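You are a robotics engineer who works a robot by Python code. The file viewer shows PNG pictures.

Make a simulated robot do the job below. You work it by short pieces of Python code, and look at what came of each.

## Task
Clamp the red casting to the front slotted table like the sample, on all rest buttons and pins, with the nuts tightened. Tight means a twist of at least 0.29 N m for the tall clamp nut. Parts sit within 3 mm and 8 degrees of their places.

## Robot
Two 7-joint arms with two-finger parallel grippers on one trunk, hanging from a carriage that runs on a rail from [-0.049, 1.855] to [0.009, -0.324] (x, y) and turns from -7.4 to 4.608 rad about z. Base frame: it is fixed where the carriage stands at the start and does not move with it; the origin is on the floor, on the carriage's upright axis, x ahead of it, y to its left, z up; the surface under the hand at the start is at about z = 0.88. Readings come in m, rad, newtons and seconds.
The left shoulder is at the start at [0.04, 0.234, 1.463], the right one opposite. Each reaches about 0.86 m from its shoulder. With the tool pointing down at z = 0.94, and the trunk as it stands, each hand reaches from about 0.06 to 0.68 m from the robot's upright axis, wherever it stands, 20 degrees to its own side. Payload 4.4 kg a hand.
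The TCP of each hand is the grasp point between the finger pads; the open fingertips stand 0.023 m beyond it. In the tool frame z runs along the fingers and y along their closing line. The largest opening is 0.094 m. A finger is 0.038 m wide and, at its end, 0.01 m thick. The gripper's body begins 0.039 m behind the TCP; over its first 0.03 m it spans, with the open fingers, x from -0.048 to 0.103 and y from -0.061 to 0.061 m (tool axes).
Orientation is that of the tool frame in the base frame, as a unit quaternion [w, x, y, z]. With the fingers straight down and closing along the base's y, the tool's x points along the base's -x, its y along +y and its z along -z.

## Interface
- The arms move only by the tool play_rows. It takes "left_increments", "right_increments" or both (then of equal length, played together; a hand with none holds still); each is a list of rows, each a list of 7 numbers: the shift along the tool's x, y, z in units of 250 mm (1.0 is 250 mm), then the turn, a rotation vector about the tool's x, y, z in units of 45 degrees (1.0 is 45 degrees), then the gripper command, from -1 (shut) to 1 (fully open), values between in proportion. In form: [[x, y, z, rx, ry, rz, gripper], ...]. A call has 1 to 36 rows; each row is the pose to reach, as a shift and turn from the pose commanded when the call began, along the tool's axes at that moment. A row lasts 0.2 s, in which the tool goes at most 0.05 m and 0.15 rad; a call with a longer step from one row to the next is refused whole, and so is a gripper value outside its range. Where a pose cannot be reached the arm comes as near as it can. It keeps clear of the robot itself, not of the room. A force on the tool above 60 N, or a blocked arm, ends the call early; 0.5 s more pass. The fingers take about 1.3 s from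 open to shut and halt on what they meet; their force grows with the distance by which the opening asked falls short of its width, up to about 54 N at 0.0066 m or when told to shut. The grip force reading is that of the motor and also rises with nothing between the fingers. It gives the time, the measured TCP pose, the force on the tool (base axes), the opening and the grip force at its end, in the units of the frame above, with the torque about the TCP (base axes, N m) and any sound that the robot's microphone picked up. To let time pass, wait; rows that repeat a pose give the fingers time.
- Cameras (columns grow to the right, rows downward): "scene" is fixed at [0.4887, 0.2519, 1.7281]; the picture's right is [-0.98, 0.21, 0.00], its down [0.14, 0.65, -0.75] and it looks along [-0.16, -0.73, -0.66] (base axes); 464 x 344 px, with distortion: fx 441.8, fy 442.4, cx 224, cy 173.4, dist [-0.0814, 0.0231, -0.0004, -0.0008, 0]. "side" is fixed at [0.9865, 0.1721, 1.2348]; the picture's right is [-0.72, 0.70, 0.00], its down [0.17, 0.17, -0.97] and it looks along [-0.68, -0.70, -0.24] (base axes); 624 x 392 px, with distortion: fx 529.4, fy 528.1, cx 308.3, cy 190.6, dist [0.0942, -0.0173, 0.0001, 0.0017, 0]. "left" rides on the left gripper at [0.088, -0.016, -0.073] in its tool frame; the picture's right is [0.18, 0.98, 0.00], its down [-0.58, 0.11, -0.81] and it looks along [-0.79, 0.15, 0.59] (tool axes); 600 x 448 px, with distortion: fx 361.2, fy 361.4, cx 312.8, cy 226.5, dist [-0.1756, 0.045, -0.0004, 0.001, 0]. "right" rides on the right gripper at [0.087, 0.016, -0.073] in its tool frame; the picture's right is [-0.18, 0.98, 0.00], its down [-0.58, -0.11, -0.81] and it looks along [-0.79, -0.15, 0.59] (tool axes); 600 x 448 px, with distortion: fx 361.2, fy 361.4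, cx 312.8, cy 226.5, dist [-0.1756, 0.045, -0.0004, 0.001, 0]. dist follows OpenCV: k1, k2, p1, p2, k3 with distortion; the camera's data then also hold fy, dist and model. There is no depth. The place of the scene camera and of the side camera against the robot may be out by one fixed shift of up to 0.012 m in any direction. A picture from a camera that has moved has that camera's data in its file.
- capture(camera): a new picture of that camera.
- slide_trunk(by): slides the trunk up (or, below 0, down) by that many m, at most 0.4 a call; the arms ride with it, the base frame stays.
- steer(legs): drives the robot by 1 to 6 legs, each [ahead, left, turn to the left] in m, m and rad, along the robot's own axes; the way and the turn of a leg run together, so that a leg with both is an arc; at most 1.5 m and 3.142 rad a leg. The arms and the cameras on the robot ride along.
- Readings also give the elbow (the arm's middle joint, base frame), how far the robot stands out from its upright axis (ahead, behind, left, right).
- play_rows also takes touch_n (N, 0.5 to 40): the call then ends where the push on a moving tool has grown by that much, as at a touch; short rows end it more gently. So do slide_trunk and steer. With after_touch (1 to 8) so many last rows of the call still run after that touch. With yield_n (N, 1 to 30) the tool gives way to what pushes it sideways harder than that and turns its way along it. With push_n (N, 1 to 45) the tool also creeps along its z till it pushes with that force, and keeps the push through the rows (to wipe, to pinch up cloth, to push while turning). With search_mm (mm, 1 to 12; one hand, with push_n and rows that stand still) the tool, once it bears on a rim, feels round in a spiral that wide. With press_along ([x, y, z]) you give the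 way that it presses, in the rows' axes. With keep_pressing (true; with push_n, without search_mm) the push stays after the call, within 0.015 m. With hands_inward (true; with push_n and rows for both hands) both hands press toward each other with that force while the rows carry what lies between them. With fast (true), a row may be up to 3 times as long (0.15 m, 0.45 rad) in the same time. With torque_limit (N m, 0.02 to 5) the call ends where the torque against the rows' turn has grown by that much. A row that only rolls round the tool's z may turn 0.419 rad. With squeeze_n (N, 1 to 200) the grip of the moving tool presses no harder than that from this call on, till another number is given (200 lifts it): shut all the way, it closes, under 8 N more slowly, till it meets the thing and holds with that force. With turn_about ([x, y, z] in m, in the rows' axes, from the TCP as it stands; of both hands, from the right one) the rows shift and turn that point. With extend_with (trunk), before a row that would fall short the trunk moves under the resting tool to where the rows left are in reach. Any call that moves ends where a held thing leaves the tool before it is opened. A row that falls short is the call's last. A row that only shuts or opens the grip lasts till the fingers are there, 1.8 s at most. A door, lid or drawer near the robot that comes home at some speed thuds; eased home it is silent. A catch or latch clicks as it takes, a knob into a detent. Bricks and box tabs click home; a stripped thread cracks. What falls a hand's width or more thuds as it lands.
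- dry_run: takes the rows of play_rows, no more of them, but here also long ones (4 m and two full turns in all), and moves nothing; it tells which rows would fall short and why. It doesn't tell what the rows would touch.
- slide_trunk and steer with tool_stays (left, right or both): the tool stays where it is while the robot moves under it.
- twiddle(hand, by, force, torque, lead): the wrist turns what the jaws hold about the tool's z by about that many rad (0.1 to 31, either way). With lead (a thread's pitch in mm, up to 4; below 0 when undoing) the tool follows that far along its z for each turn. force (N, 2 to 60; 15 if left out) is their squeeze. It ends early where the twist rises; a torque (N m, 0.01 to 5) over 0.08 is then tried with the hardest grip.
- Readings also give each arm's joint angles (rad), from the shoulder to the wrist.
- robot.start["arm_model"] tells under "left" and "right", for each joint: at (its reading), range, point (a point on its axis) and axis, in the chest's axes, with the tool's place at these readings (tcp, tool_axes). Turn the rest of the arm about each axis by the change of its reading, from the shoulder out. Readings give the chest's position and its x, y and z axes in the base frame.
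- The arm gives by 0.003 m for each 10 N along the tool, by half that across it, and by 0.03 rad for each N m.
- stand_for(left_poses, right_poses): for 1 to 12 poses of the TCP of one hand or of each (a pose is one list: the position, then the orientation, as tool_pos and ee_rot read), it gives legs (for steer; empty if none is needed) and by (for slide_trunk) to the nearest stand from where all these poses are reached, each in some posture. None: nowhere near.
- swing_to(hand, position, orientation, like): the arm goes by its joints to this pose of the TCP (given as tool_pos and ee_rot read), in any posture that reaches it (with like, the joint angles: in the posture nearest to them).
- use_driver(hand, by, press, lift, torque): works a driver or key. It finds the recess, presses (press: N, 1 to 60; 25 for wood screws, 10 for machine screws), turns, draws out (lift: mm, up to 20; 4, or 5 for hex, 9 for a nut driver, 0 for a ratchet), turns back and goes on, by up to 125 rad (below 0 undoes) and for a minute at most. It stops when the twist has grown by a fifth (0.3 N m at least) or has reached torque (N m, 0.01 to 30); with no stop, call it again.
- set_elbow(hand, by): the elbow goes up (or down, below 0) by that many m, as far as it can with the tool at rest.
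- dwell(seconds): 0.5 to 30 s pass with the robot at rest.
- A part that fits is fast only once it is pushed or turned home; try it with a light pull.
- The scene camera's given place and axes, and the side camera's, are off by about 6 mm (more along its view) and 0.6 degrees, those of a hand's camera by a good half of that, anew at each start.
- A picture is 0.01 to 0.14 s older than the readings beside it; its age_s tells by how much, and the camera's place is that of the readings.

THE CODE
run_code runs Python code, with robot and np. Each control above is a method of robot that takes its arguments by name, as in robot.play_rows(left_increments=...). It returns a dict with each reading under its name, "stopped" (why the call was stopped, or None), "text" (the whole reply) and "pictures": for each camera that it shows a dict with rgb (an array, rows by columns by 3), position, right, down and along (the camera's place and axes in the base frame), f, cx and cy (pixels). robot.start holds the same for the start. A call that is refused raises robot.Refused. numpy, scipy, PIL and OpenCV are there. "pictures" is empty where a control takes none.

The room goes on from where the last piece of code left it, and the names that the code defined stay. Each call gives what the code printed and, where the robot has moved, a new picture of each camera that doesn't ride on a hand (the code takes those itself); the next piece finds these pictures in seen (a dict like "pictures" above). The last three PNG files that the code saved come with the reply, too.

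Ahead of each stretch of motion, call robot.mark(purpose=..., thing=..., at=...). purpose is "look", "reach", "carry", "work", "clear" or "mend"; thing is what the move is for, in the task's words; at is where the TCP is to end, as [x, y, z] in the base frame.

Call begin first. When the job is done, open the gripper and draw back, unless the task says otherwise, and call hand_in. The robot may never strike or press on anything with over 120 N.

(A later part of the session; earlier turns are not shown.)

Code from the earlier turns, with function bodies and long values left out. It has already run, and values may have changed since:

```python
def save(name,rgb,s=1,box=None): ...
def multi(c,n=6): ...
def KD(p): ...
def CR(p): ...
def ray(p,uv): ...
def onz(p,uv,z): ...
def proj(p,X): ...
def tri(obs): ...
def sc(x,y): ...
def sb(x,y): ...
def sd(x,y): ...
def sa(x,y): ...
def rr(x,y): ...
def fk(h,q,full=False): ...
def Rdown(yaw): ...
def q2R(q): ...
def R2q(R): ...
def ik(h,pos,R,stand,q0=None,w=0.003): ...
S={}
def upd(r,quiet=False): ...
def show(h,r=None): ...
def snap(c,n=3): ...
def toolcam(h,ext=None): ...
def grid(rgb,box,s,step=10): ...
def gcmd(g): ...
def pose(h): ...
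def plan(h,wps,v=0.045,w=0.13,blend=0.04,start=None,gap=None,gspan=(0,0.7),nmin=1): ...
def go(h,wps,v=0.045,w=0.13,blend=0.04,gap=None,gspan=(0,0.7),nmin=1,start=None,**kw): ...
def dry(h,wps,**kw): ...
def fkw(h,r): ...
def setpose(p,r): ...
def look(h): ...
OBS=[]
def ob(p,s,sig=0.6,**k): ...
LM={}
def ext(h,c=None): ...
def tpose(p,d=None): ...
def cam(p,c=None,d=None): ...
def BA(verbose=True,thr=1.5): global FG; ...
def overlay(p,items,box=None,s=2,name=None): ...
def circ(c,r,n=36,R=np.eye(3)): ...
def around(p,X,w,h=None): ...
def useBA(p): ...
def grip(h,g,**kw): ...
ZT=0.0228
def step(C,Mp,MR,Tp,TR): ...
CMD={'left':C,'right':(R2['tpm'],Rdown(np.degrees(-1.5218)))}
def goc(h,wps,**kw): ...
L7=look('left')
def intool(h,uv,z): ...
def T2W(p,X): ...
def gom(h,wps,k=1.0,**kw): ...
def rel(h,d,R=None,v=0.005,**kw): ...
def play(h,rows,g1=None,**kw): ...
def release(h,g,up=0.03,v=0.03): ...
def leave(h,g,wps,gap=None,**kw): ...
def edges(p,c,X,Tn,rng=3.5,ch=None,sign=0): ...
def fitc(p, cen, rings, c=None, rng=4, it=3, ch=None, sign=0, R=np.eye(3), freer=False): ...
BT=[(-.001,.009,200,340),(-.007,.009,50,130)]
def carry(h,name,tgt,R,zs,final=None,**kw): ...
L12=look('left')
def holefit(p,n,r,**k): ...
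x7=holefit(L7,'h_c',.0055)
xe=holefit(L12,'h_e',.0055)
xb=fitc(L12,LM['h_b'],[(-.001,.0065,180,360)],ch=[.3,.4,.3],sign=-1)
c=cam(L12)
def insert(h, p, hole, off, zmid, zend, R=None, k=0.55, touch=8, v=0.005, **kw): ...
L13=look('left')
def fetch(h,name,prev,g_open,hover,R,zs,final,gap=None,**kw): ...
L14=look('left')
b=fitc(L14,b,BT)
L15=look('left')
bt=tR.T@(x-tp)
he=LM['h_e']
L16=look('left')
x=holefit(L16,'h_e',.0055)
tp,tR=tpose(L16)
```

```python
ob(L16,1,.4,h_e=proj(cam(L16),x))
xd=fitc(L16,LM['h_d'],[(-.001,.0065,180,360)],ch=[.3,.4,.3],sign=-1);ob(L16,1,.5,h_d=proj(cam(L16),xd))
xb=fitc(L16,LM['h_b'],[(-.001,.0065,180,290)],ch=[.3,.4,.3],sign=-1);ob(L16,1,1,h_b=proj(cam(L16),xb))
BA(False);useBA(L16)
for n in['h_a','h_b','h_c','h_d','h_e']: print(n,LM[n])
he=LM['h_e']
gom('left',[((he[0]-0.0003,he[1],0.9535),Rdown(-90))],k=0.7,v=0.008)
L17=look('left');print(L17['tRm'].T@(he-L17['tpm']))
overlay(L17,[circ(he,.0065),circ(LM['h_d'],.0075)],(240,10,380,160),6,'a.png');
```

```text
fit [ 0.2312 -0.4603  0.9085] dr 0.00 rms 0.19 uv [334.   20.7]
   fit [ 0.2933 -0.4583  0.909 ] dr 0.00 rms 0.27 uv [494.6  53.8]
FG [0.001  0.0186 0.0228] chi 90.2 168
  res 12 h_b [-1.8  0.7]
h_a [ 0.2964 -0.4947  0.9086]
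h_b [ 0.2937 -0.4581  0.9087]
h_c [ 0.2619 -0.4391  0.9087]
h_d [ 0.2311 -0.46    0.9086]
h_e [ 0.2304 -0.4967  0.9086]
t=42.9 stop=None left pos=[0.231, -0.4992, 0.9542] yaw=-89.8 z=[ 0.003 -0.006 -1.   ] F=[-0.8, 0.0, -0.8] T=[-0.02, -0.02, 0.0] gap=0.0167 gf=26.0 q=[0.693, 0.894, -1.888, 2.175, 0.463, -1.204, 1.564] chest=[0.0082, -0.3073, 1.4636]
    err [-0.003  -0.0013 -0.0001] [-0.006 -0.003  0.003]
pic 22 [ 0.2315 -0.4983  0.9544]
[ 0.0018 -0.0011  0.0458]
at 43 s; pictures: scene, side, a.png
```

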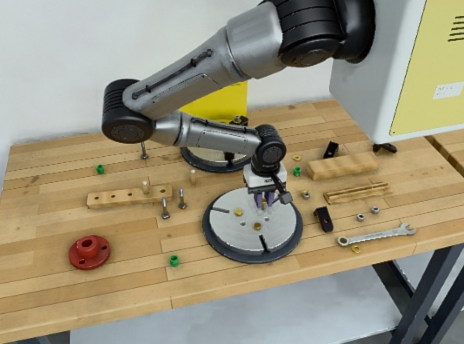

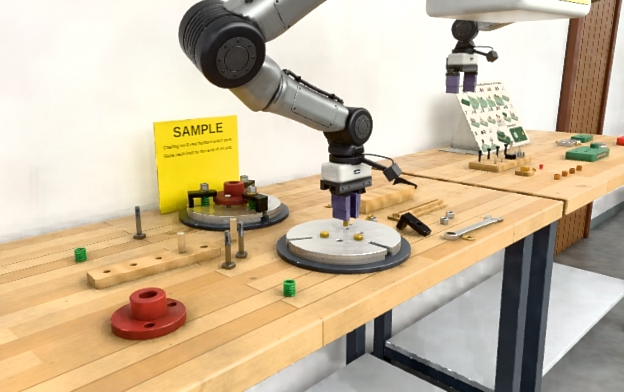

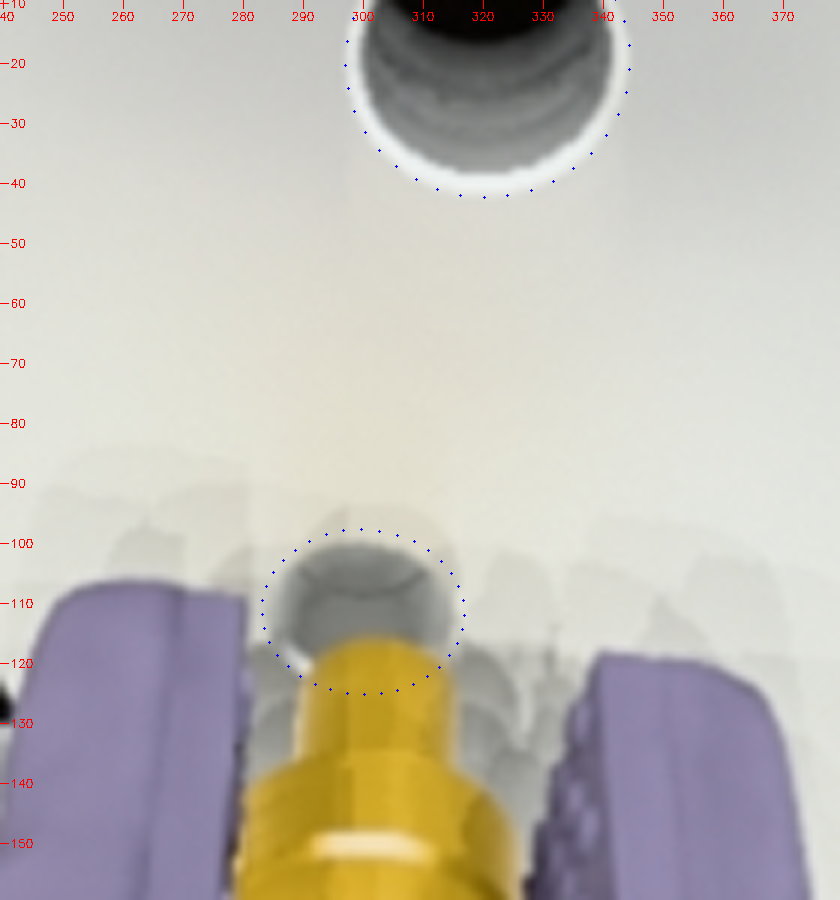

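```python
insert('left',L17,he,[0.0002,0.0003,0.04],0.951,0.928,k=1.0)
L18=look('left')
overlay(L18,[circ(he,.009)],(190,70,410,230),4,'a.png');
```

```text
t=44.9 stop=stopped in row 8 (left hand): the force on the tool changed by as much as was asked; the commanded pose now lies on the row's line, as far along as the tool got left pos=[0.2307, -0.498, 0.9328] yaw=-89.8 z=[ 0.001 -0.004 -1.   ] F=[0.7, 0.2, 1.0] T=[0.01, -0.02, 0.01] gap=0.0167 gf=25.1 q=[0.661, 0.869, -1.885, 2.107, 0.443, -1.166, 1.559] chest=[0.0082, -0.3074, 1.4635]
    err [-0.0019 -0.0017  0.    ] [-0.004 -0.001  0.003]
pic 23 [ 0.2307 -0.4976  0.9329]
at 45 s; pictures: scene, side, a.png
```

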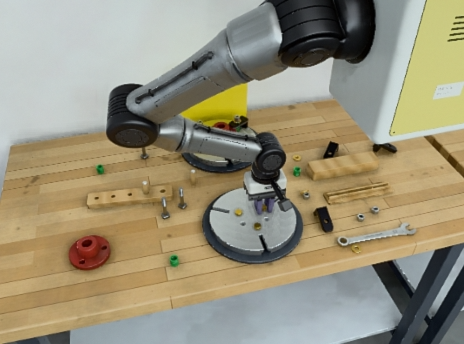

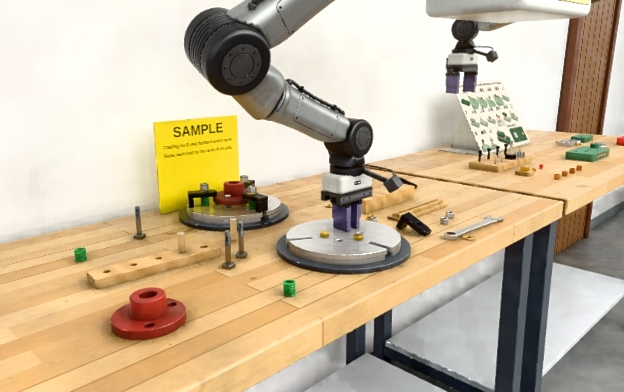

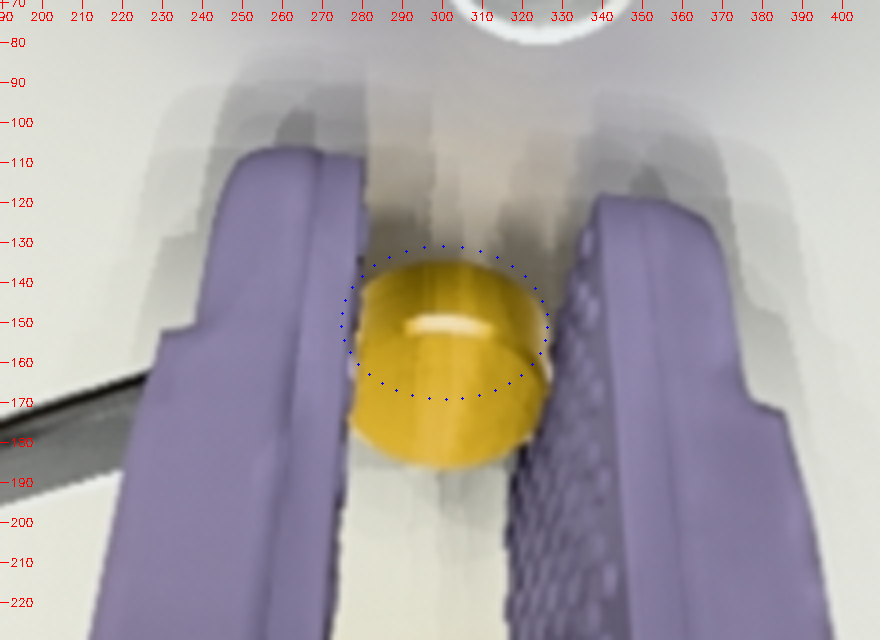

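```python
CMD['left']=(CMD['left'][0]+[-0.002,-0.0008,-0.0003],CMD['left'][1])
b=LM['pinA']
fetch('left','pin','rest button',0.028,(b[0],b[1],0.97),Rdown(-90),1.0,(b[0],b[1],0.945),gap=0.028)
L19=look('left')
PT=[(-.0012,.006,200,340),(-.0012,.006,60,120)]
x=fitc(L19,b,PT);rz=LM['rackhole'][2]
overlay(L19,[circ(x,.005),circ([x[0],x[1],rz],.006),'rackhole'],(150,30,400,200),5,'a.png');
```

```text
t=45.7 stop=None left pos=[0.2307, -0.4982, 0.9319] yaw=-89.8 z=[ 0.    -0.006 -1.   ] F=[0.5, 0.3, 0.5] T=[-0.02, 0.02, -0.02] gap=0.0276 gf=0.1 q=[0.661, 0.871, -1.885, 2.107, 0.443, -1.162, 1.557] chest=[0.0081, -0.3074, 1.4636]
    err [ 0.0001 -0.0011 -0.0006] [-0.006  0.     0.003]
t=48.3 stop=None left pos=[0.5219, -0.6366, 0.9705] yaw=-89.8 z=[ 0.001 -0.004 -1.   ] F=[0.0, -0.6, -1.1] T=[0.03, 0.0, -0.01] gap=0.0276 gf=0.1 q=[0.983, 1.264, -1.857, 1.634, 1.25, -0.749, 0.494] chest=[0.0081, -0.3082, 1.462]
    err [0.     0.0009 0.0005] [-0.004 -0.001  0.003]
pic 24 [ 0.5219 -0.6363  0.9695]
   fit [ 0.5215 -0.6364  0.9354] dr 0.00 rms 0.72 uv [300.8 135.1]
at 48 s; pictures: scene, side, a.png
```

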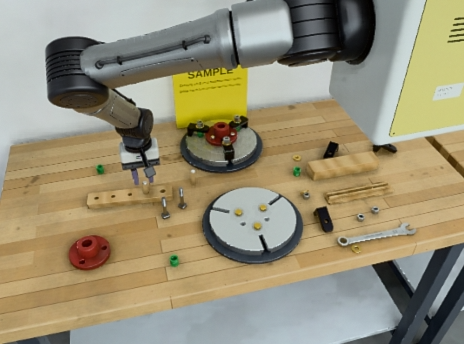

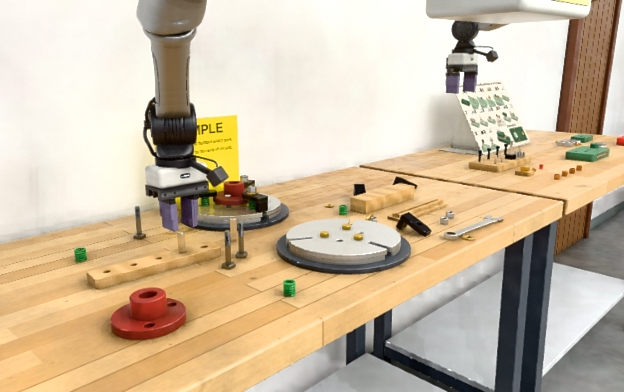

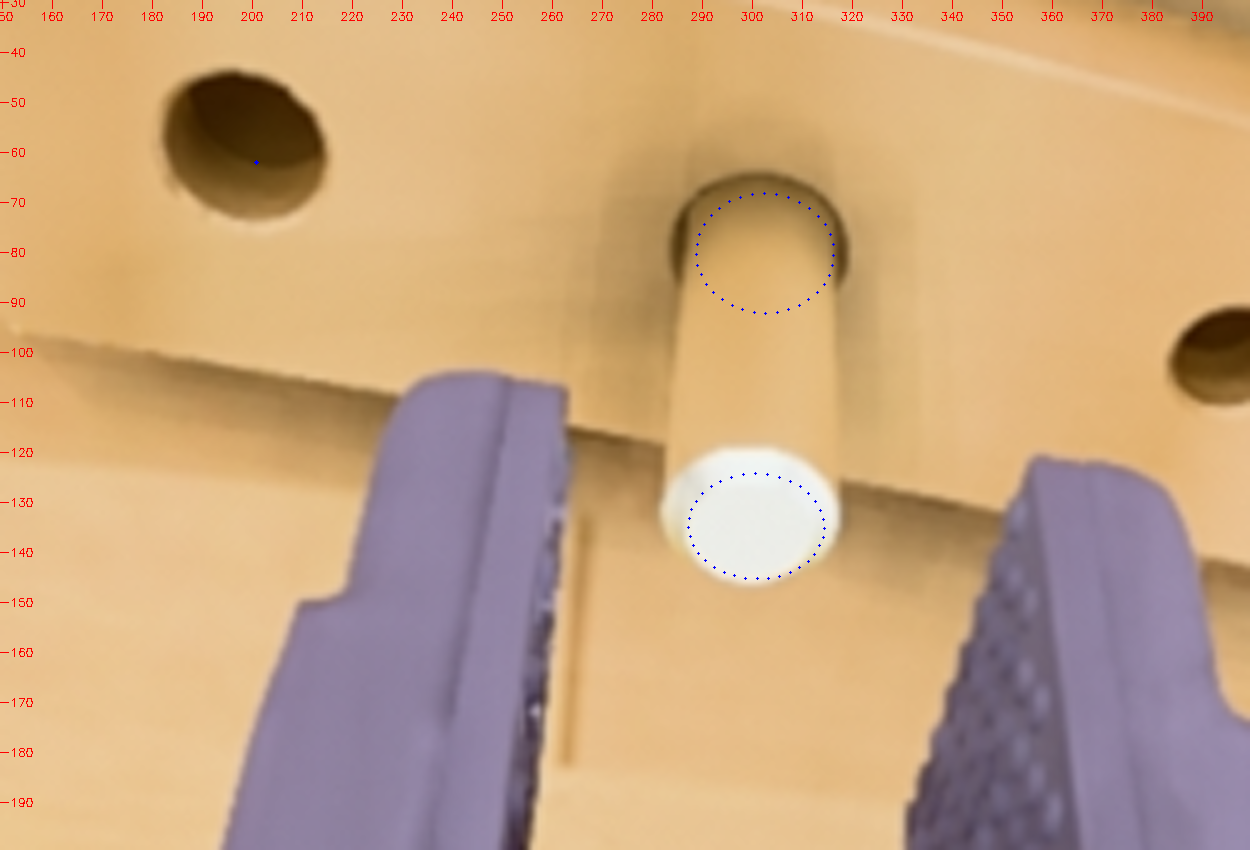

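```python
ob(L19,1,.5,pinA=(299.9,135.7),rackhole=(198.5,58.7));BA(False);useBA(L19)
b=LM['pinA'];print(b)
gom('left',[((b[0],b[1],b[2]+ZT-0.014),Rdown(-90))],k=0.6,v=0.015,gap=0.022)
grip('left',0.0,squeeze_n=30)
L20=look('left')
PT=[(-.0015,.0065,200,340),(-.0015,.0065,60,120)]
tp,tR=tpose(L20);x=fitc(L20,b,PT,rng=6);pt=tR.T@(x-tp);print(pt)
overlay(L20,[circ(x,.005),circ([x[0],x[1],rz],.0065)],(240,90,360,230),5,'b.png');
assert 0.009<S['left_finger_gap']<0.014
hb=LM['h_b'];carry('left','pin',(hb[0]+0.002,hb[1],0.992),Rdown(-90),1.03,final=(hb[0],hb[1],0.944),blend=0.03)
L21=look('left');x=holefit(L21,'h_b',.0066)
tp,tR=tpose(L21);print(tR.T@(x-tp),pt)
overlay(L21,[circ(x,.0076),circ(LM['h_d'],.0076),T2W(L21,circ(pt,.005)),T2W(L21,circ(pt+[0,0,.043],.0065))],(140,20,380,230),5,'a.png');
```

```text
FG [0.001  0.0186 0.0228] chi 99.0 172
  res 12 h_b [-1.8  0.7]
[ 0.5217 -0.6373  0.9354]
t=50.0 stop=None left pos=[0.5218, -0.6373, 0.9448] yaw=-90.0 z=[ 0.  0. -1.] F=[-0.9, -0.4, 0.4] T=[-0.02, -0.02, -0.01] gap=0.0263 gf=0.1 q=[0.939, 1.213, -1.861, 1.564, 1.253, -0.707, 0.489] chest=[0.0082, -0.3083, 1.4619]
    err [0.0003 0.0004 0.0004] [0. 0. 0.]
t=51.0 stop=None left pos=[0.5216, -0.6373, 0.9451] yaw=-90.0 z=[ 0.  0. -1.] F=[0.1, -0.8, 0.1] T=[0.0, 0.03, 0.01] gap=0.0117 gf=29.8 q=[0.939, 1.213, -1.859, 1.566, 1.253, -0.707, 0.489] chest=[0.0082, -0.3083, 1.4619]
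    err [0.0001 0.0004 0.0007] [0. 0. 0.]
pic 25 [ 0.5214 -0.6371  0.9443]
   fit [ 0.5215 -0.6374  0.9354] dr 0.00 rms 0.73 uv [300.5 186.7]
[-0.0003  0.0001  0.0089]
t=53.6 stop=None left pos=[0.2943, -0.4557, 0.9949] yaw=-89.8 z=[-0.001  0.001 -1.   ] F=[-0.6, -0.6, -0.6] T=[-0.01, -0.04, -0.01] gap=0.0117 gf=29.9 q=[0.689, 1.141, -1.937, 2.337, 0.387, -1.145, 1.517] chest=[0.0076, -0.3075, 1.4648]
    err [-0.0013  0.0024  0.0029] [0.001 0.001 0.003]
pic 26 [ 0.2939 -0.4552  0.9943]
   fit [ 0.2933 -0.458   0.9087] dr 0.00 rms 0.39 uv [301.5  69.8]
[-0.003  -0.0005  0.0857] [-0.0003  0.0001  0.0089]
at 54 s; pictures: scene, side, b.png, a.png
```

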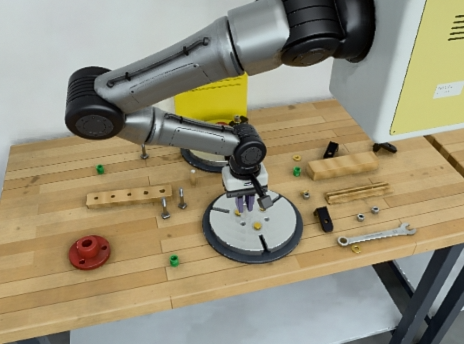

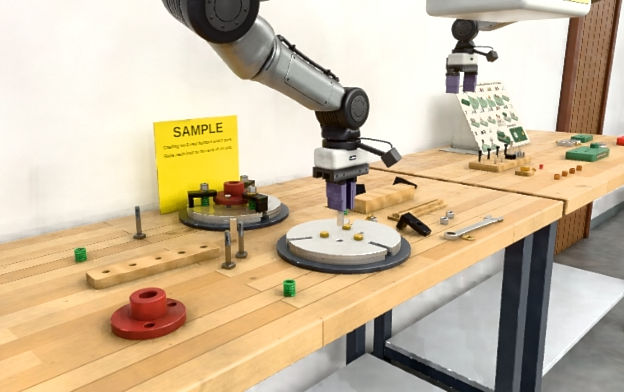

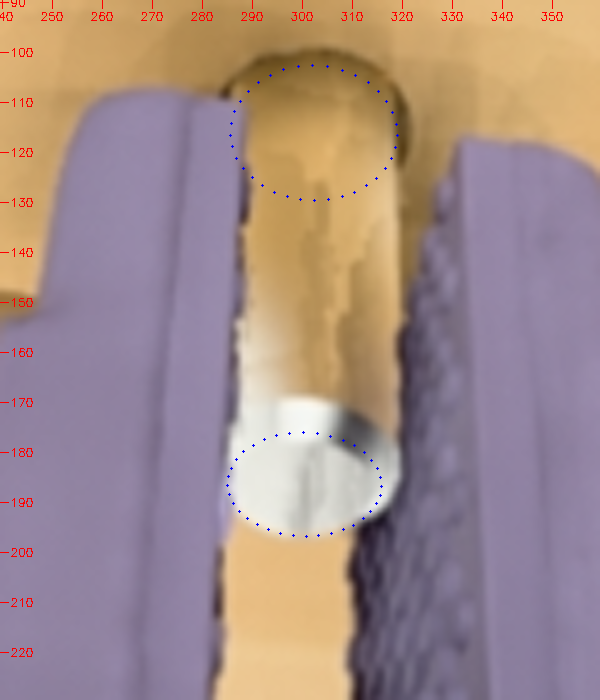

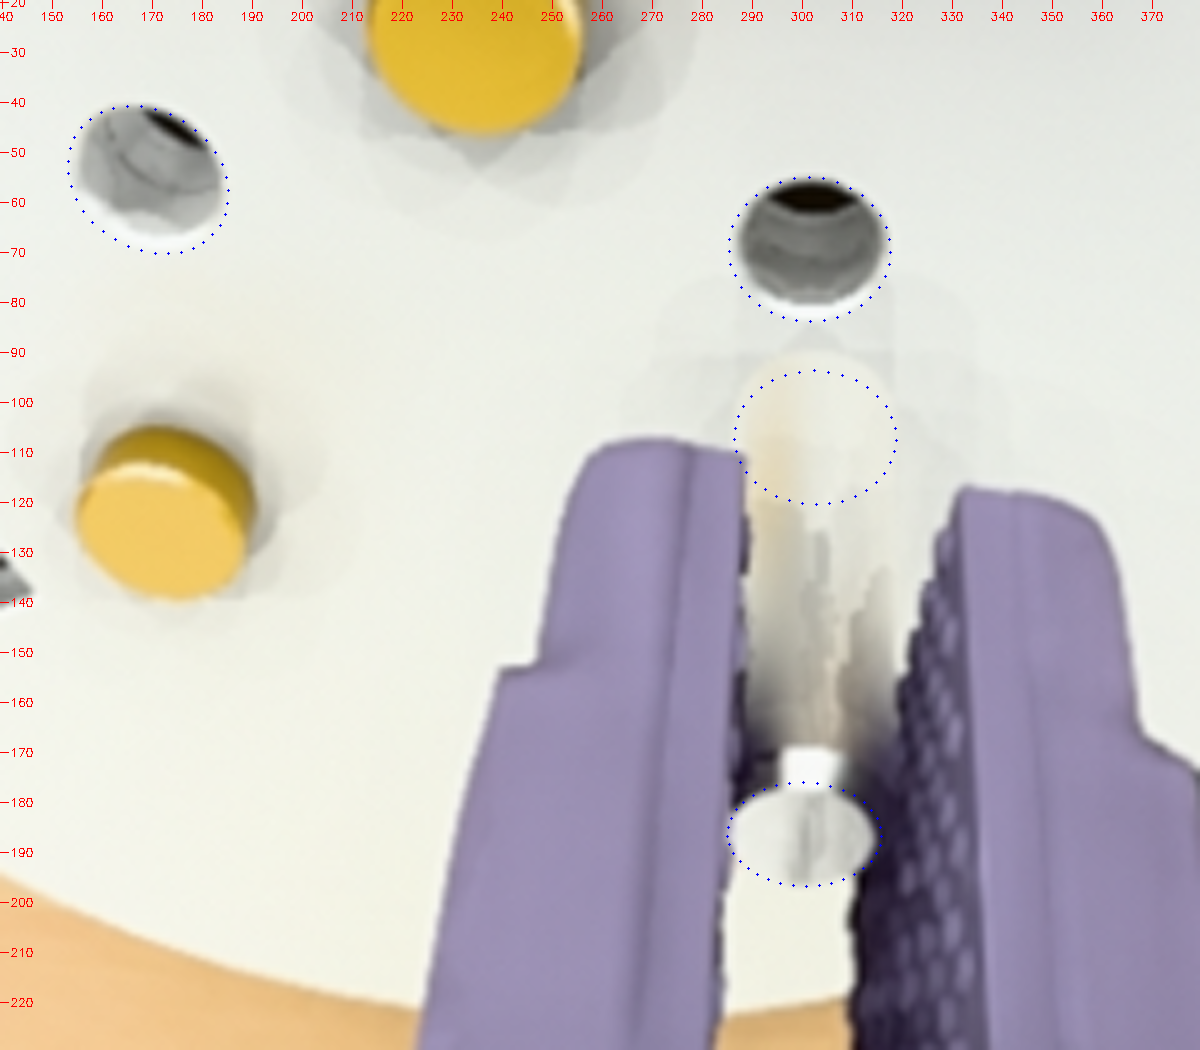

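```python
ob(L21,1,.4,h_b=proj(cam(L21),x));xd=holefit(L21,'h_d',.0066);ob(L21,1,.6,h_d=proj(cam(L21),xd))
OBS[:]=[o for o in OBS if not(o[0]==12 and o[1]=='h_b')]
BA(False);useBA(L21);hb=LM['h_b'];print(hb)
gom('left',[((hb[0],hb[1],0.970),Rdown(-90))],k=0.35,v=0.01)
L22=look('left');print(L22['tRm'].T@(hb-L22['tpm']))
im=overlay(L22,[circ(hb,.0076),T2W(L22,circ(pt+[0,0,.0455],.0065))],(260,60,345,140),10,'a.png');
sdp=snap('side',4);overlay(sdp,[T2W(L22,pt+[0,0,.047]),hb],around(sdp,hb+[0,0,.015],25,25),16,'b.png');
```

```text
fit [ 0.2312 -0.4596  0.9086] dr 0.00 rms 0.52 uv [169.5  55.4]
FG [0.001  0.0186 0.0228] chi 93.4 174
[ 0.2933 -0.4581  0.9088]
t=54.9 stop=None left pos=[0.2952, -0.46, 0.9704] yaw=-89.9 z=[ 0.  0. -1.] F=[-0.5, -0.3, -0.5] T=[-0.02, 0.03, -0.02] gap=0.0117 gf=29.3 q=[0.663, 1.107, -1.93, 2.257, 0.377, -1.1, 1.515] chest=[0.0075, -0.3075, 1.4648]
    err [ 0.0013 -0.0009  0.0013] [ 0.    -0.     0.001]
pic 27 [ 0.295  -0.4593  0.9698]
[ 0.0012 -0.0017  0.061 ]
at 55 s; pictures: scene, side, a.png, b.png
```

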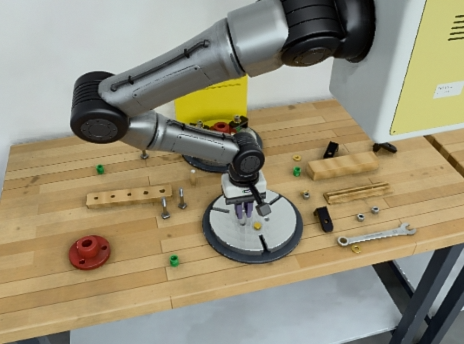

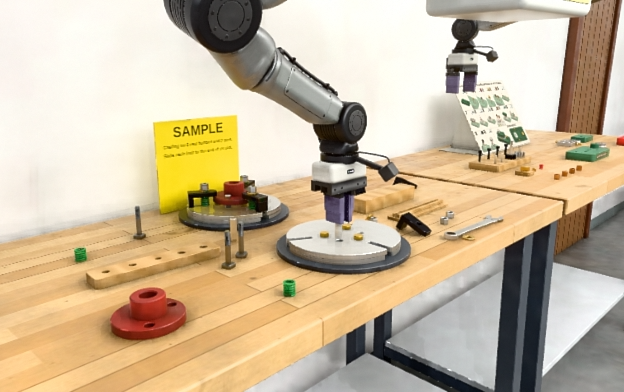

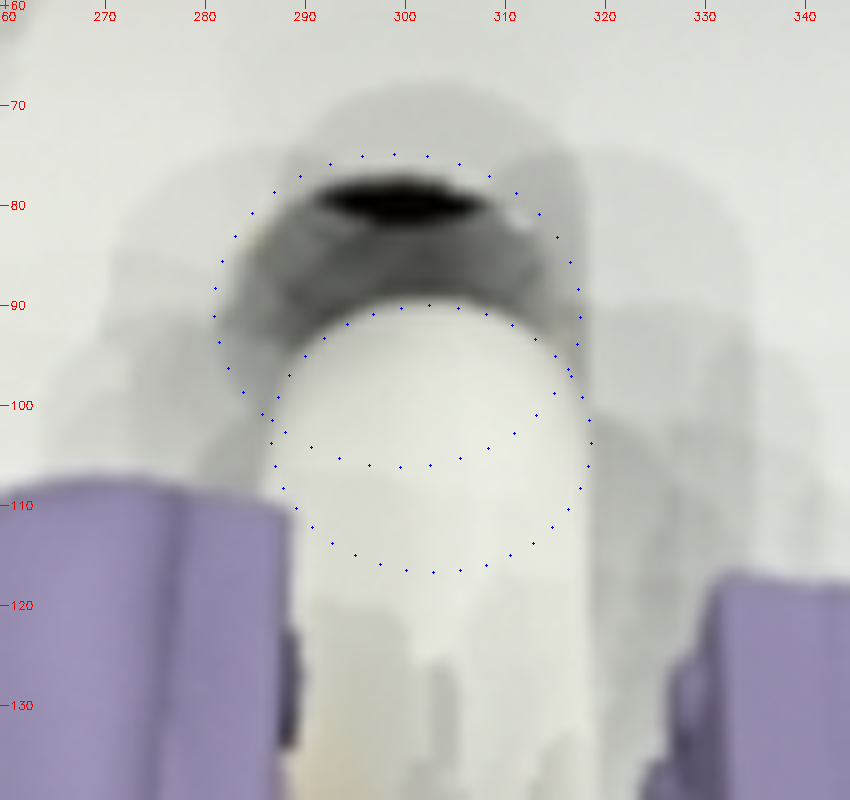

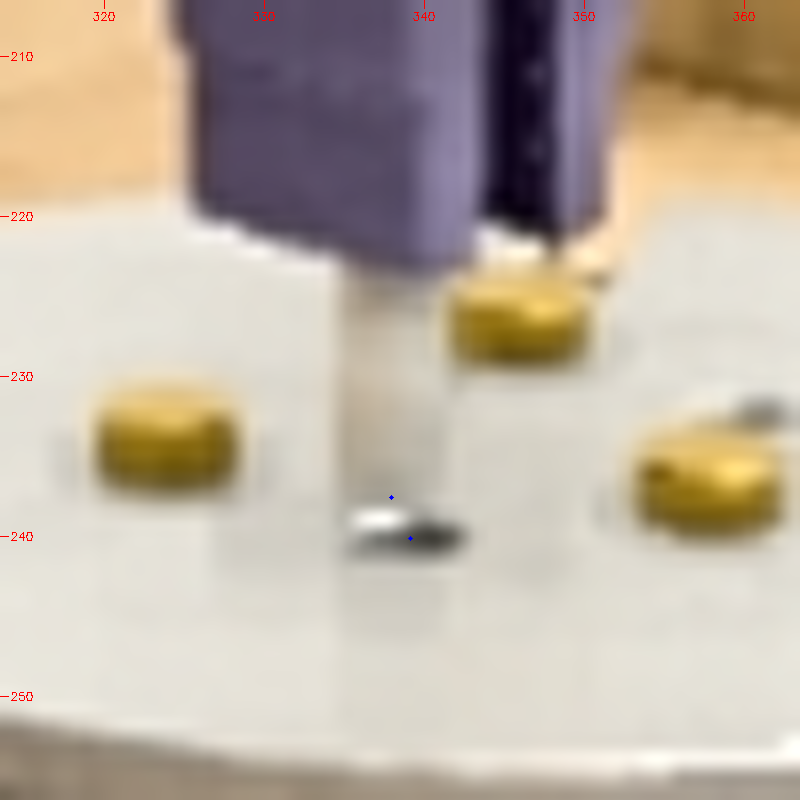

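```python
insert('left',L22,hb,[-0.0001,0.0,0.056],0.967,0.938,k=1.0,touch=8)
L23=look('left')
overlay(L23,[circ(hb,.0076)],(190,70,410,230),4,'a.png');
```

```text
t=57.1 stop=stopped in row 8 (left hand): the force on the tool changed by as much as was asked; the commanded pose now lies on the row's line, as far along as the tool got left pos=[0.2942, -0.4578, 0.9459] yaw=-89.9 z=[-0.001  0.001 -1.   ] F=[1.1, -0.1, 0.2] T=[0.02, -0.01, 0.0] gap=0.0117 gf=29.5 q=[0.653, 1.065, -1.955, 2.19, 0.356, -1.065, 1.538] chest=[0.0087, -0.3083, 1.4653]
    err [0.002 0.    0.   ] [0.001 0.001 0.001]
pic 29 [ 0.2944 -0.4575  0.9466]
at 57 s; pictures: scene, side, a.png
```

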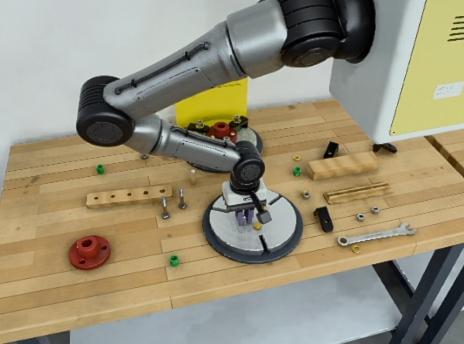

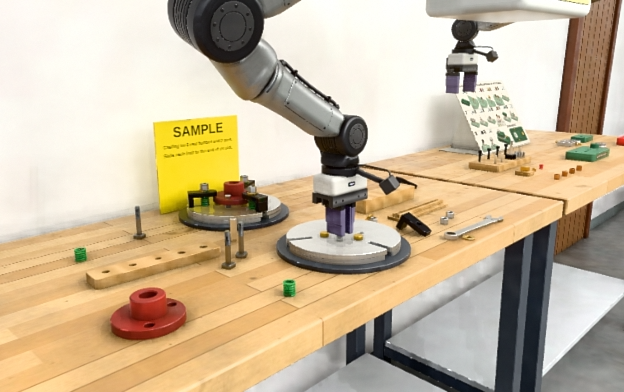

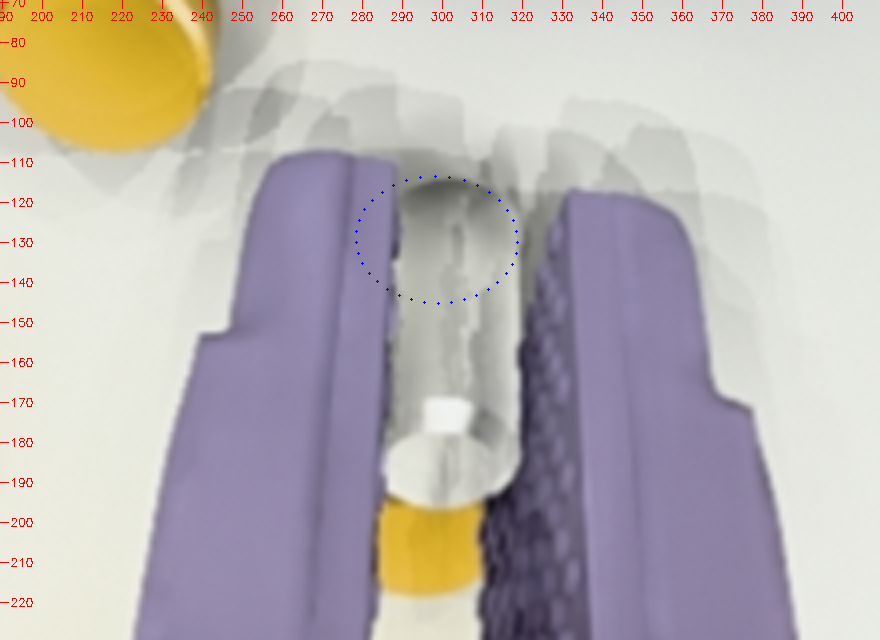

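```python
b=LM['pinB'];print(b)
fetch('left','pin','pin',0.024,(b[0],b[1],0.966),Rdown(-90),1.0,(b[0],b[1],0.935),gap=0.03)
L24=look('left')
x=fitc(L24,b,PT,rng=7)
overlay(L24,[circ(x,.005),circ([x[0],x[1],0.8805],.0065),'rackhole','snut1','spin2','snut3','bolt1top'],None,2,'a.png');
overlay(L24,[circ(x,.005),circ([x[0],x[1],0.8805],.0065)],(250,40,360,170),6,'b.png');
```

```text
[ 0.3853 -0.6643  0.9268]
t=57.8 stop=None left pos=[0.2941, -0.4578, 0.9459] yaw=-89.9 z=[-0.001  0.001 -1.   ] F=[-0.3, 0.3, 0.1] T=[0.01, -0.02, 0.0] gap=0.0238 gf=0.1 q=[0.653, 1.065, -1.955, 2.19, 0.356, -1.065, 1.538] chest=[0.0087, -0.3083, 1.4654]
    err [0.0019 0.     0.    ] [0.001 0.001 0.001]
t=60.4 stop=None left pos=[0.3885, -0.6609, 0.9666] yaw=-89.8 z=[ 0.003 -0.003 -1.   ] F=[0.6, 0.7, 0.1] T=[0.0, 0.01, 0.03] gap=0.0297 gf=0.1 q=[0.981, 1.063, -1.841, 1.787, 1.016, -0.908, 0.916] chest=[0.0088, -0.3082, 1.4652]
    err [0.0032 0.0034 0.0006] [-0.003 -0.003  0.003]
pic 30 [ 0.3879 -0.6613  0.9663]
   fit [ 0.3857 -0.6654  0.9268] dr 0.00 rms 0.34 uv [294.3 133.5]
at 60 s; pictures: scene, side, a.png, b.png
```

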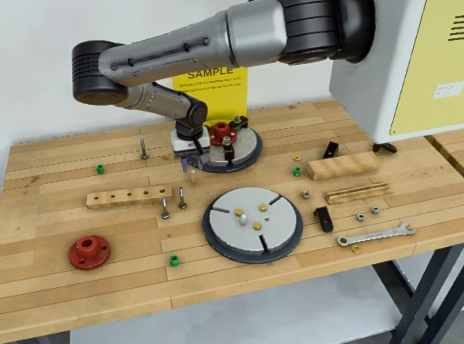

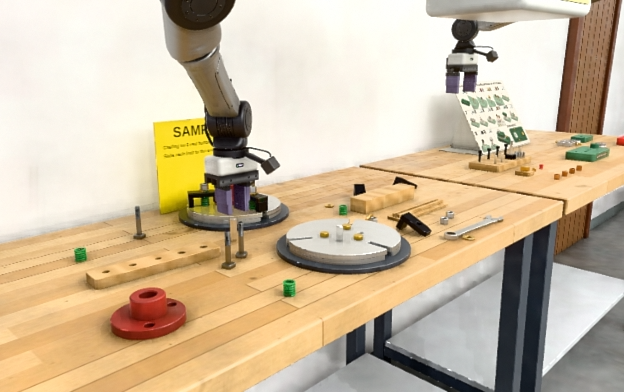

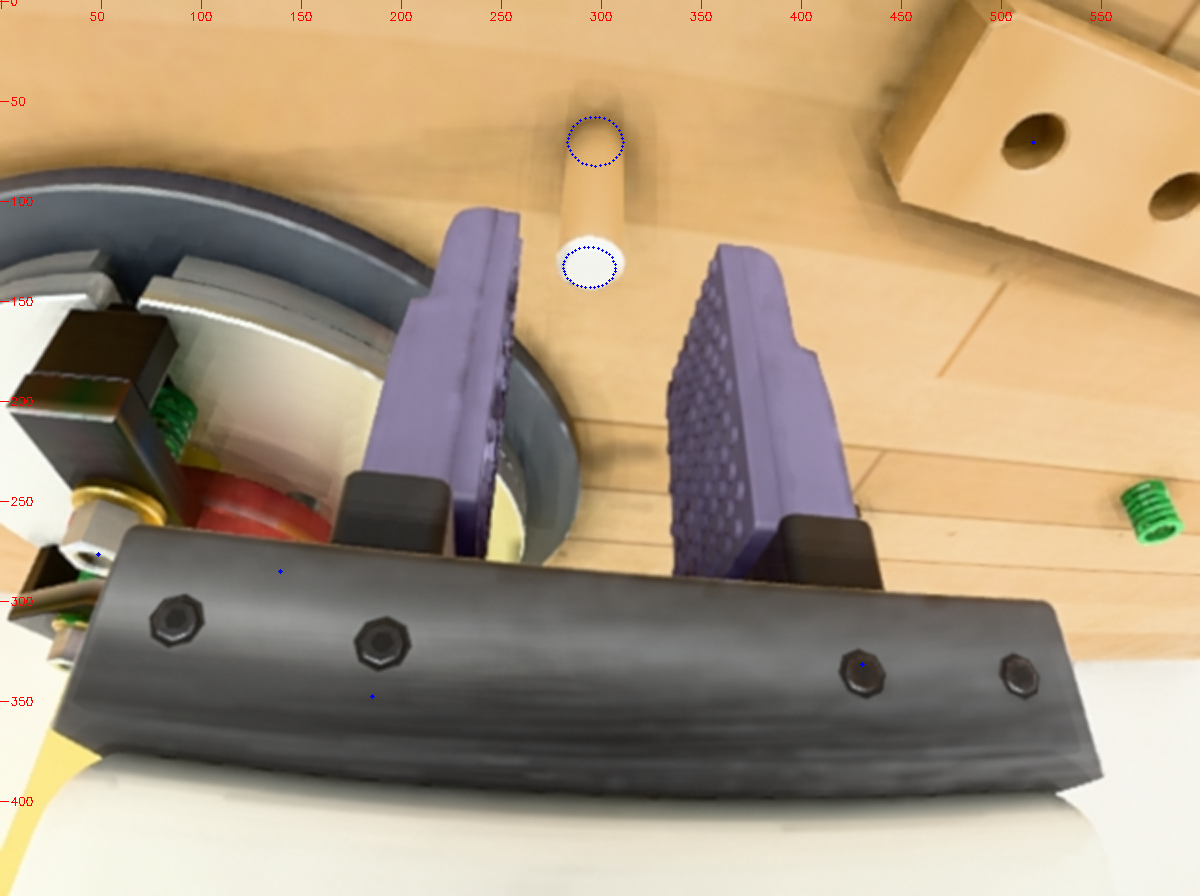

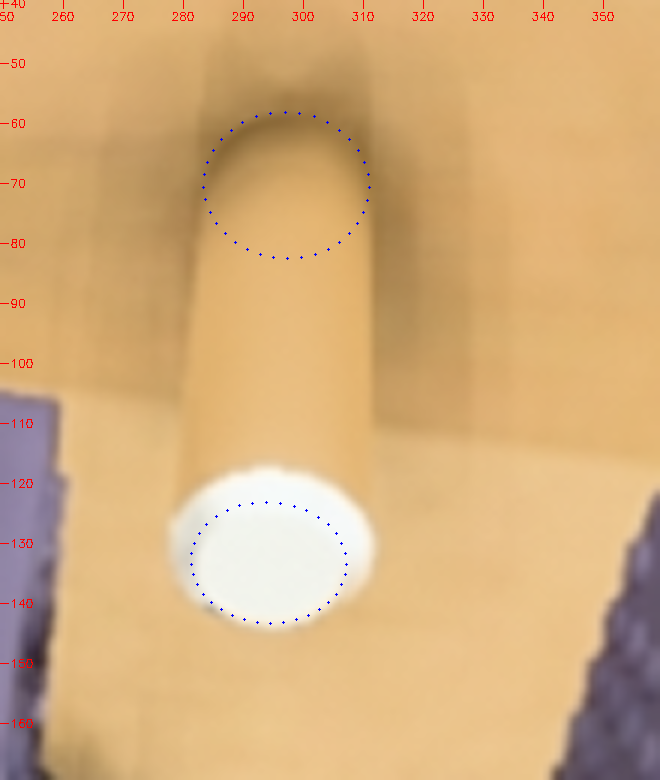

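```python
ob(L24,1,.5,pinB=proj(cam(L24),x),rackhole=(517,70.3));ob(L24,2,1.2,spr1=(1157,531));BA(False);useBA(L24)
b=LM['pinB'];print(b)
gom('left',[((b[0],b[1],b[2]+ZT-0.014),Rdown(-90))],k=0.6,v=0.015,gap=0.024)
L25a=look('left');x=fitc(L25a,b,PT,rng=6);d=L25a['tRm'].T@(x-L25a['tpm']);print(d)
assert abs(d[1])<0.002
grip('left',0.0,squeeze_n=30)
L25=look('left')
tp,tR=tpose(L25);x=fitc(L25,b,PT,rng=6);pt=tR.T@(x-tp);print(pt)
overlay(L25,[circ(x,.005),circ([x[0],x[1],0.8805],.0065)],(240,70,360,230),4,'b.png');
assert 0.009<S['left_finger_gap']<0.014
hd=LM['h_d'];carry('left','pin',(hd[0],hd[1],0.988),Rdown(-90),1.015,final=(hd[0],hd[1],0.946),blend=0.02)
L26=look('left');x=holefit(L26,'h_d',.0066)
tp,tR=tpose(L26);print(tR.T@(x-tp),pt)
overlay(L26,[circ(x,.0076),circ([hb[0],hb[1],0.9374],.005),T2W(L26,circ(pt,.005)),T2W(L26,circ(pt+[0,0,.0455],.0065))],(240,20,490,230),5,'a.png');
```

```text
FG [0.001  0.0186 0.0228] chi 97.3 180
[ 0.3855 -0.6648  0.9272]
t=61.9 stop=None left pos=[0.3853, -0.6673, 0.9373] yaw=-89.8 z=[ 0.001 -0.001 -1.   ] F=[0.3, -0.2, -0.3] T=[-0.03, -0.01, -0.02] gap=0.0236 gf=0.1 q=[0.935, 1.005, -1.84, 1.689, 1.012, -0.859, 0.901] chest=[0.0087, -0.3082, 1.4652]
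    err [ 0.0012 -0.0007  0.0014] [-0.001 -0.001  0.003]
pic 31 [ 0.3856 -0.6668  0.9366]
   fit [ 0.3853 -0.6661  0.9272] dr 0.00 rms 0.68 uv [299.7 183.3]
[ 0.0007 -0.0003  0.0094]
t=63.0 stop=None left pos=[0.3853, -0.6673, 0.9373] yaw=-89.8 z=[ 0.001 -0.001 -1.   ] F=[-0.5, 0.2, -0.5] T=[-0.02, -0.02, -0.01] gap=0.0117 gf=29.7 q=[0.935, 1.005, -1.84, 1.689, 1.012, -0.859, 0.901] chest=[0.0088, -0.3082, 1.4652]
    err [ 0.0012 -0.0007  0.0014] [-0.001 -0.001  0.003]
pic 32 [ 0.3857 -0.6667  0.9366]
   fit [ 0.3861 -0.666   0.9272] dr 0.00 rms 0.57 uv [301.8 183.6]
[0.0007 0.0004 0.0094]
t=65.5 stop=None left pos=[0.2326, -0.4599, 0.9911] yaw=-89.8 z=[ 0.001 -0.001 -1.   ] F=[-0.3, -0.1, 0.8] T=[0.01, -0.01, 0.02] gap=0.0117 gf=29.4 q=[0.689, 0.941, -1.939, 2.334, 0.393, -1.299, 1.644] chest=[0.0087, -0.3081, 1.4653]
    err [0.0015 0.0001 0.0031] [-0.001 -0.001  0.003]
pic 33 [ 0.2319 -0.4594  0.9907]
   fit [ 0.2314 -0.4597  0.9084] dr 0.00 rms 0.39 uv [302.   68.4]
[-0.0003 -0.0006  0.0823] [0.0007 0.0004 0.0094]
at 65 s; pictures: scene, side, b.png, a.png
```

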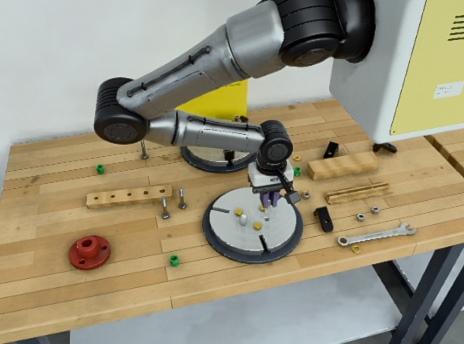

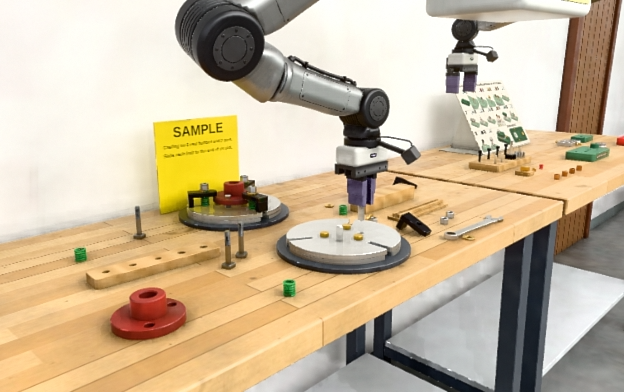

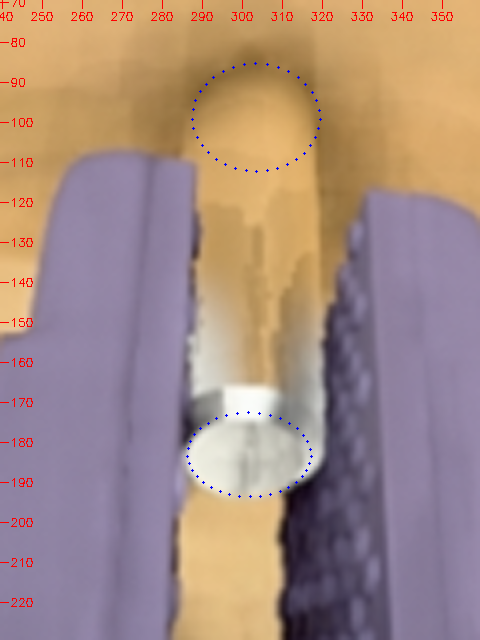

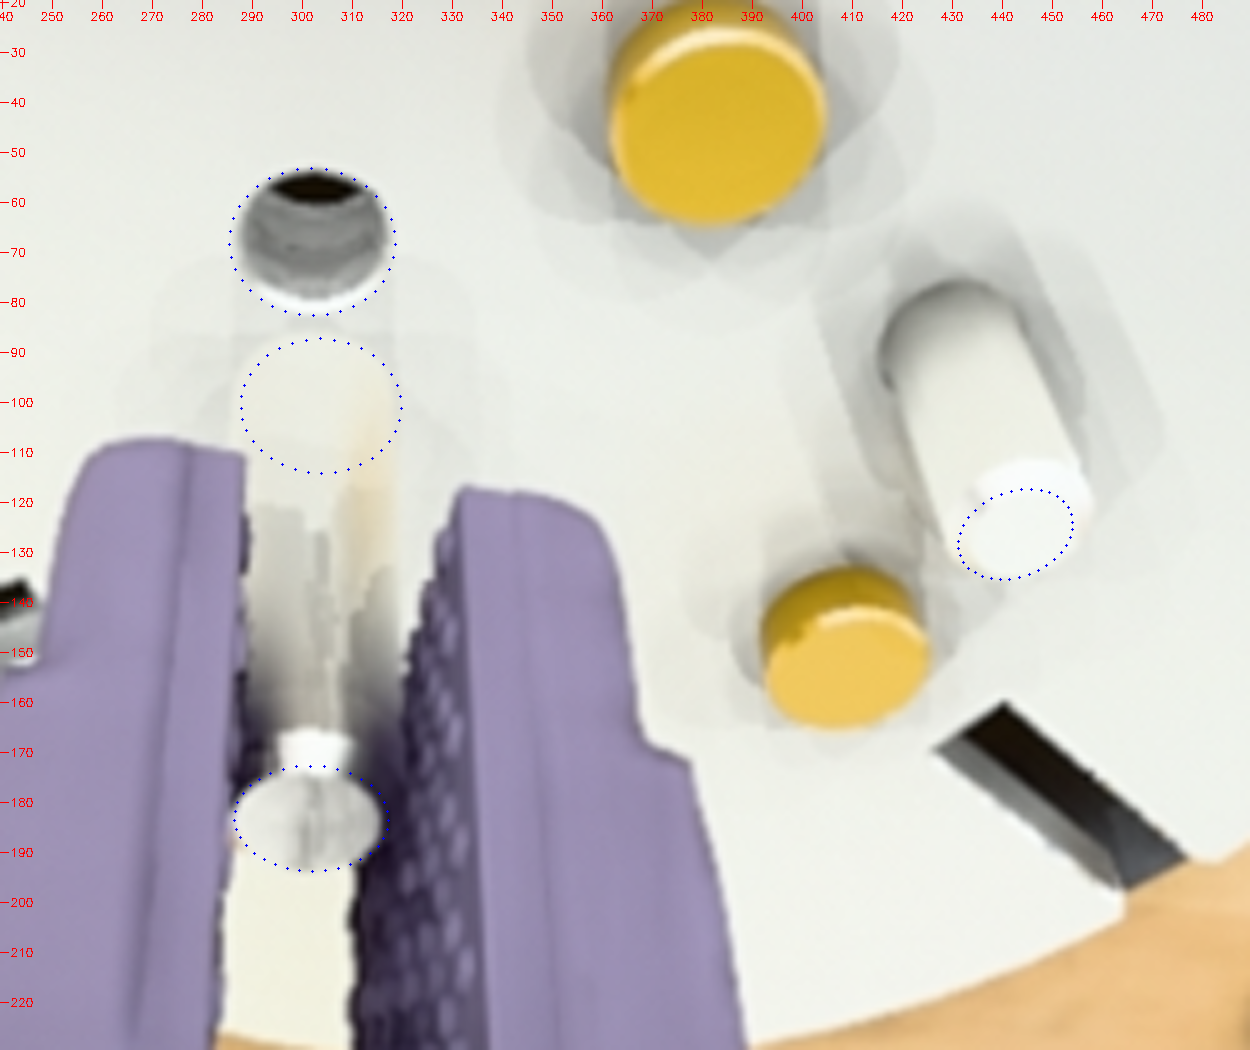

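```python
ob(L26,1,.4,h_d=proj(cam(L26),x))
insert('left',L26,x,[0.0007,0.0,0.056],0.972,0.939,k=0.8,touch=8)
L27=look('left')
overlay(L27,[circ(hd,.0076),circ([hb[0],hb[1],0.9374],.005)],(230,70,530,250),4,'a.png');
```

```text
t=68.3 stop=stopped in row 12 (left hand): the force on the tool changed by as much as was asked; the commanded pose now lies on the row's line, as far along as the tool got left pos=[0.2314, -0.4613, 0.9455] yaw=-89.8 z=[ 0.001 -0.001 -1.   ] F=[-0.9, -0.3, 1.0] T=[-0.03, 0.0, 0.03] gap=0.0117 gf=29.4 q=[0.651, 0.894, -1.955, 2.197, 0.361, -1.208, 1.642] chest=[0.0085, -0.3076, 1.4641]
    err [ 0.0007 -0.0004  0.    ] [-0.001 -0.001  0.003]
pic 34 [ 0.2315 -0.4603  0.9459]
at 68 s; pictures: scene, side, a.png
```

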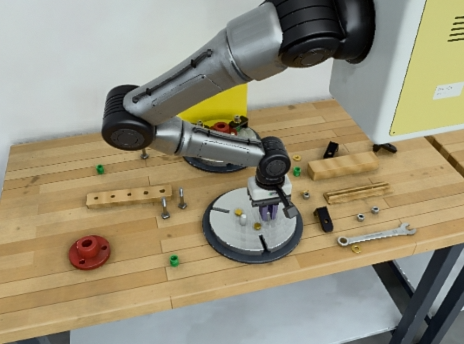

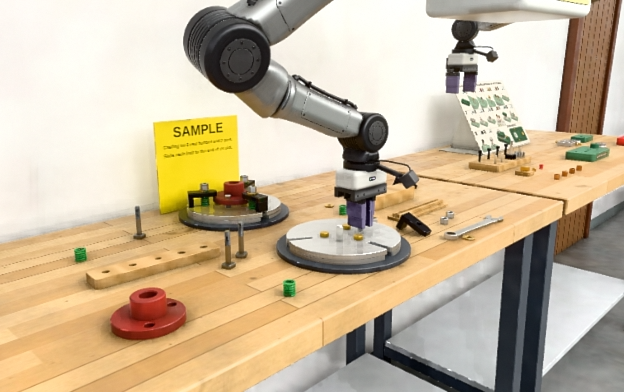

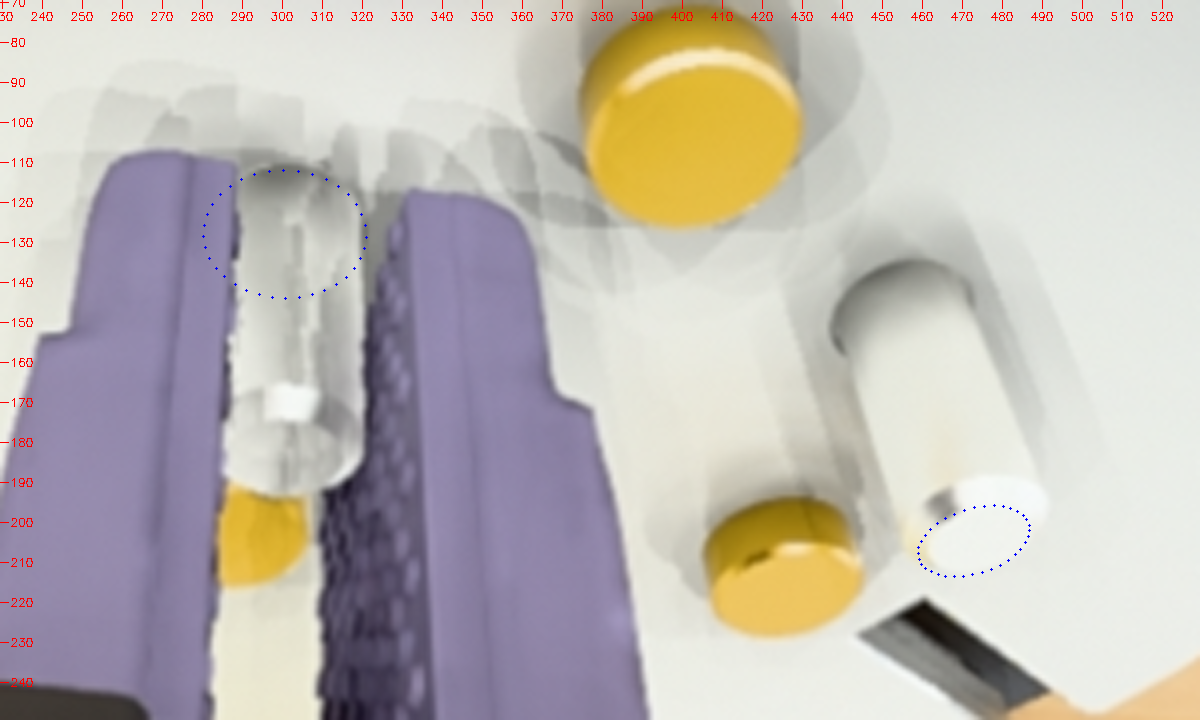

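```python
b=LM['cast'];print(b,LM['casth1'],LM['casth2'])
fetch('left','red casting','pin',0.024,(b[0],b[1],0.972),Rdown(-59),1.003,(b[0],b[1],0.93),gap=0.066)
L28=look('left')
overlay(L28,[circ(b,.021),circ(b,.011),circ(LM['casth1'],.007),circ(LM['casth2'],.007),circ([b[0],b[1],0.8945],.048)],(130,0,480,260),4,'a.png');
```

```text
[ 0.6739 -0.4664  0.9237] [ 0.6389 -0.4682  0.8956] [ 0.691  -0.4346  0.8961]
t=69.3 stop=None left pos=[0.2315, -0.4623, 0.9461] yaw=-89.8 z=[ 0.001 -0.001 -1.   ] F=[0.0, -0.3, -0.3] T=[0.0, -0.01, 0.05] gap=0.0241 gf=0.1 q=[0.653, 0.897, -1.955, 2.197, 0.361, -1.206, 1.641] chest=[0.0085, -0.3076, 1.4642]
    err [ 0.0008 -0.0014  0.0006] [-0.001 -0.001  0.003]
t=72.9 stop=None left pos=[0.6745, -0.4671, 0.9729] yaw=-59.0 z=[ 0.001 -0.003 -1.   ] F=[-0.6, -0.5, 0.1] T=[-0.01, 0.03, -0.01] gap=0.066 gf=0.1 q=[0.67, 1.548, -1.819, 1.494, 1.696, -0.422, 0.36] chest=[0.0086, -0.3081, 1.4647]
    err [ 0.0006 -0.0007  0.0009] [-0.003 -0.001  0.   ]
pic 35 [ 0.6742 -0.4667  0.9729]
at 73 s; pictures: scene, side, a.png
```

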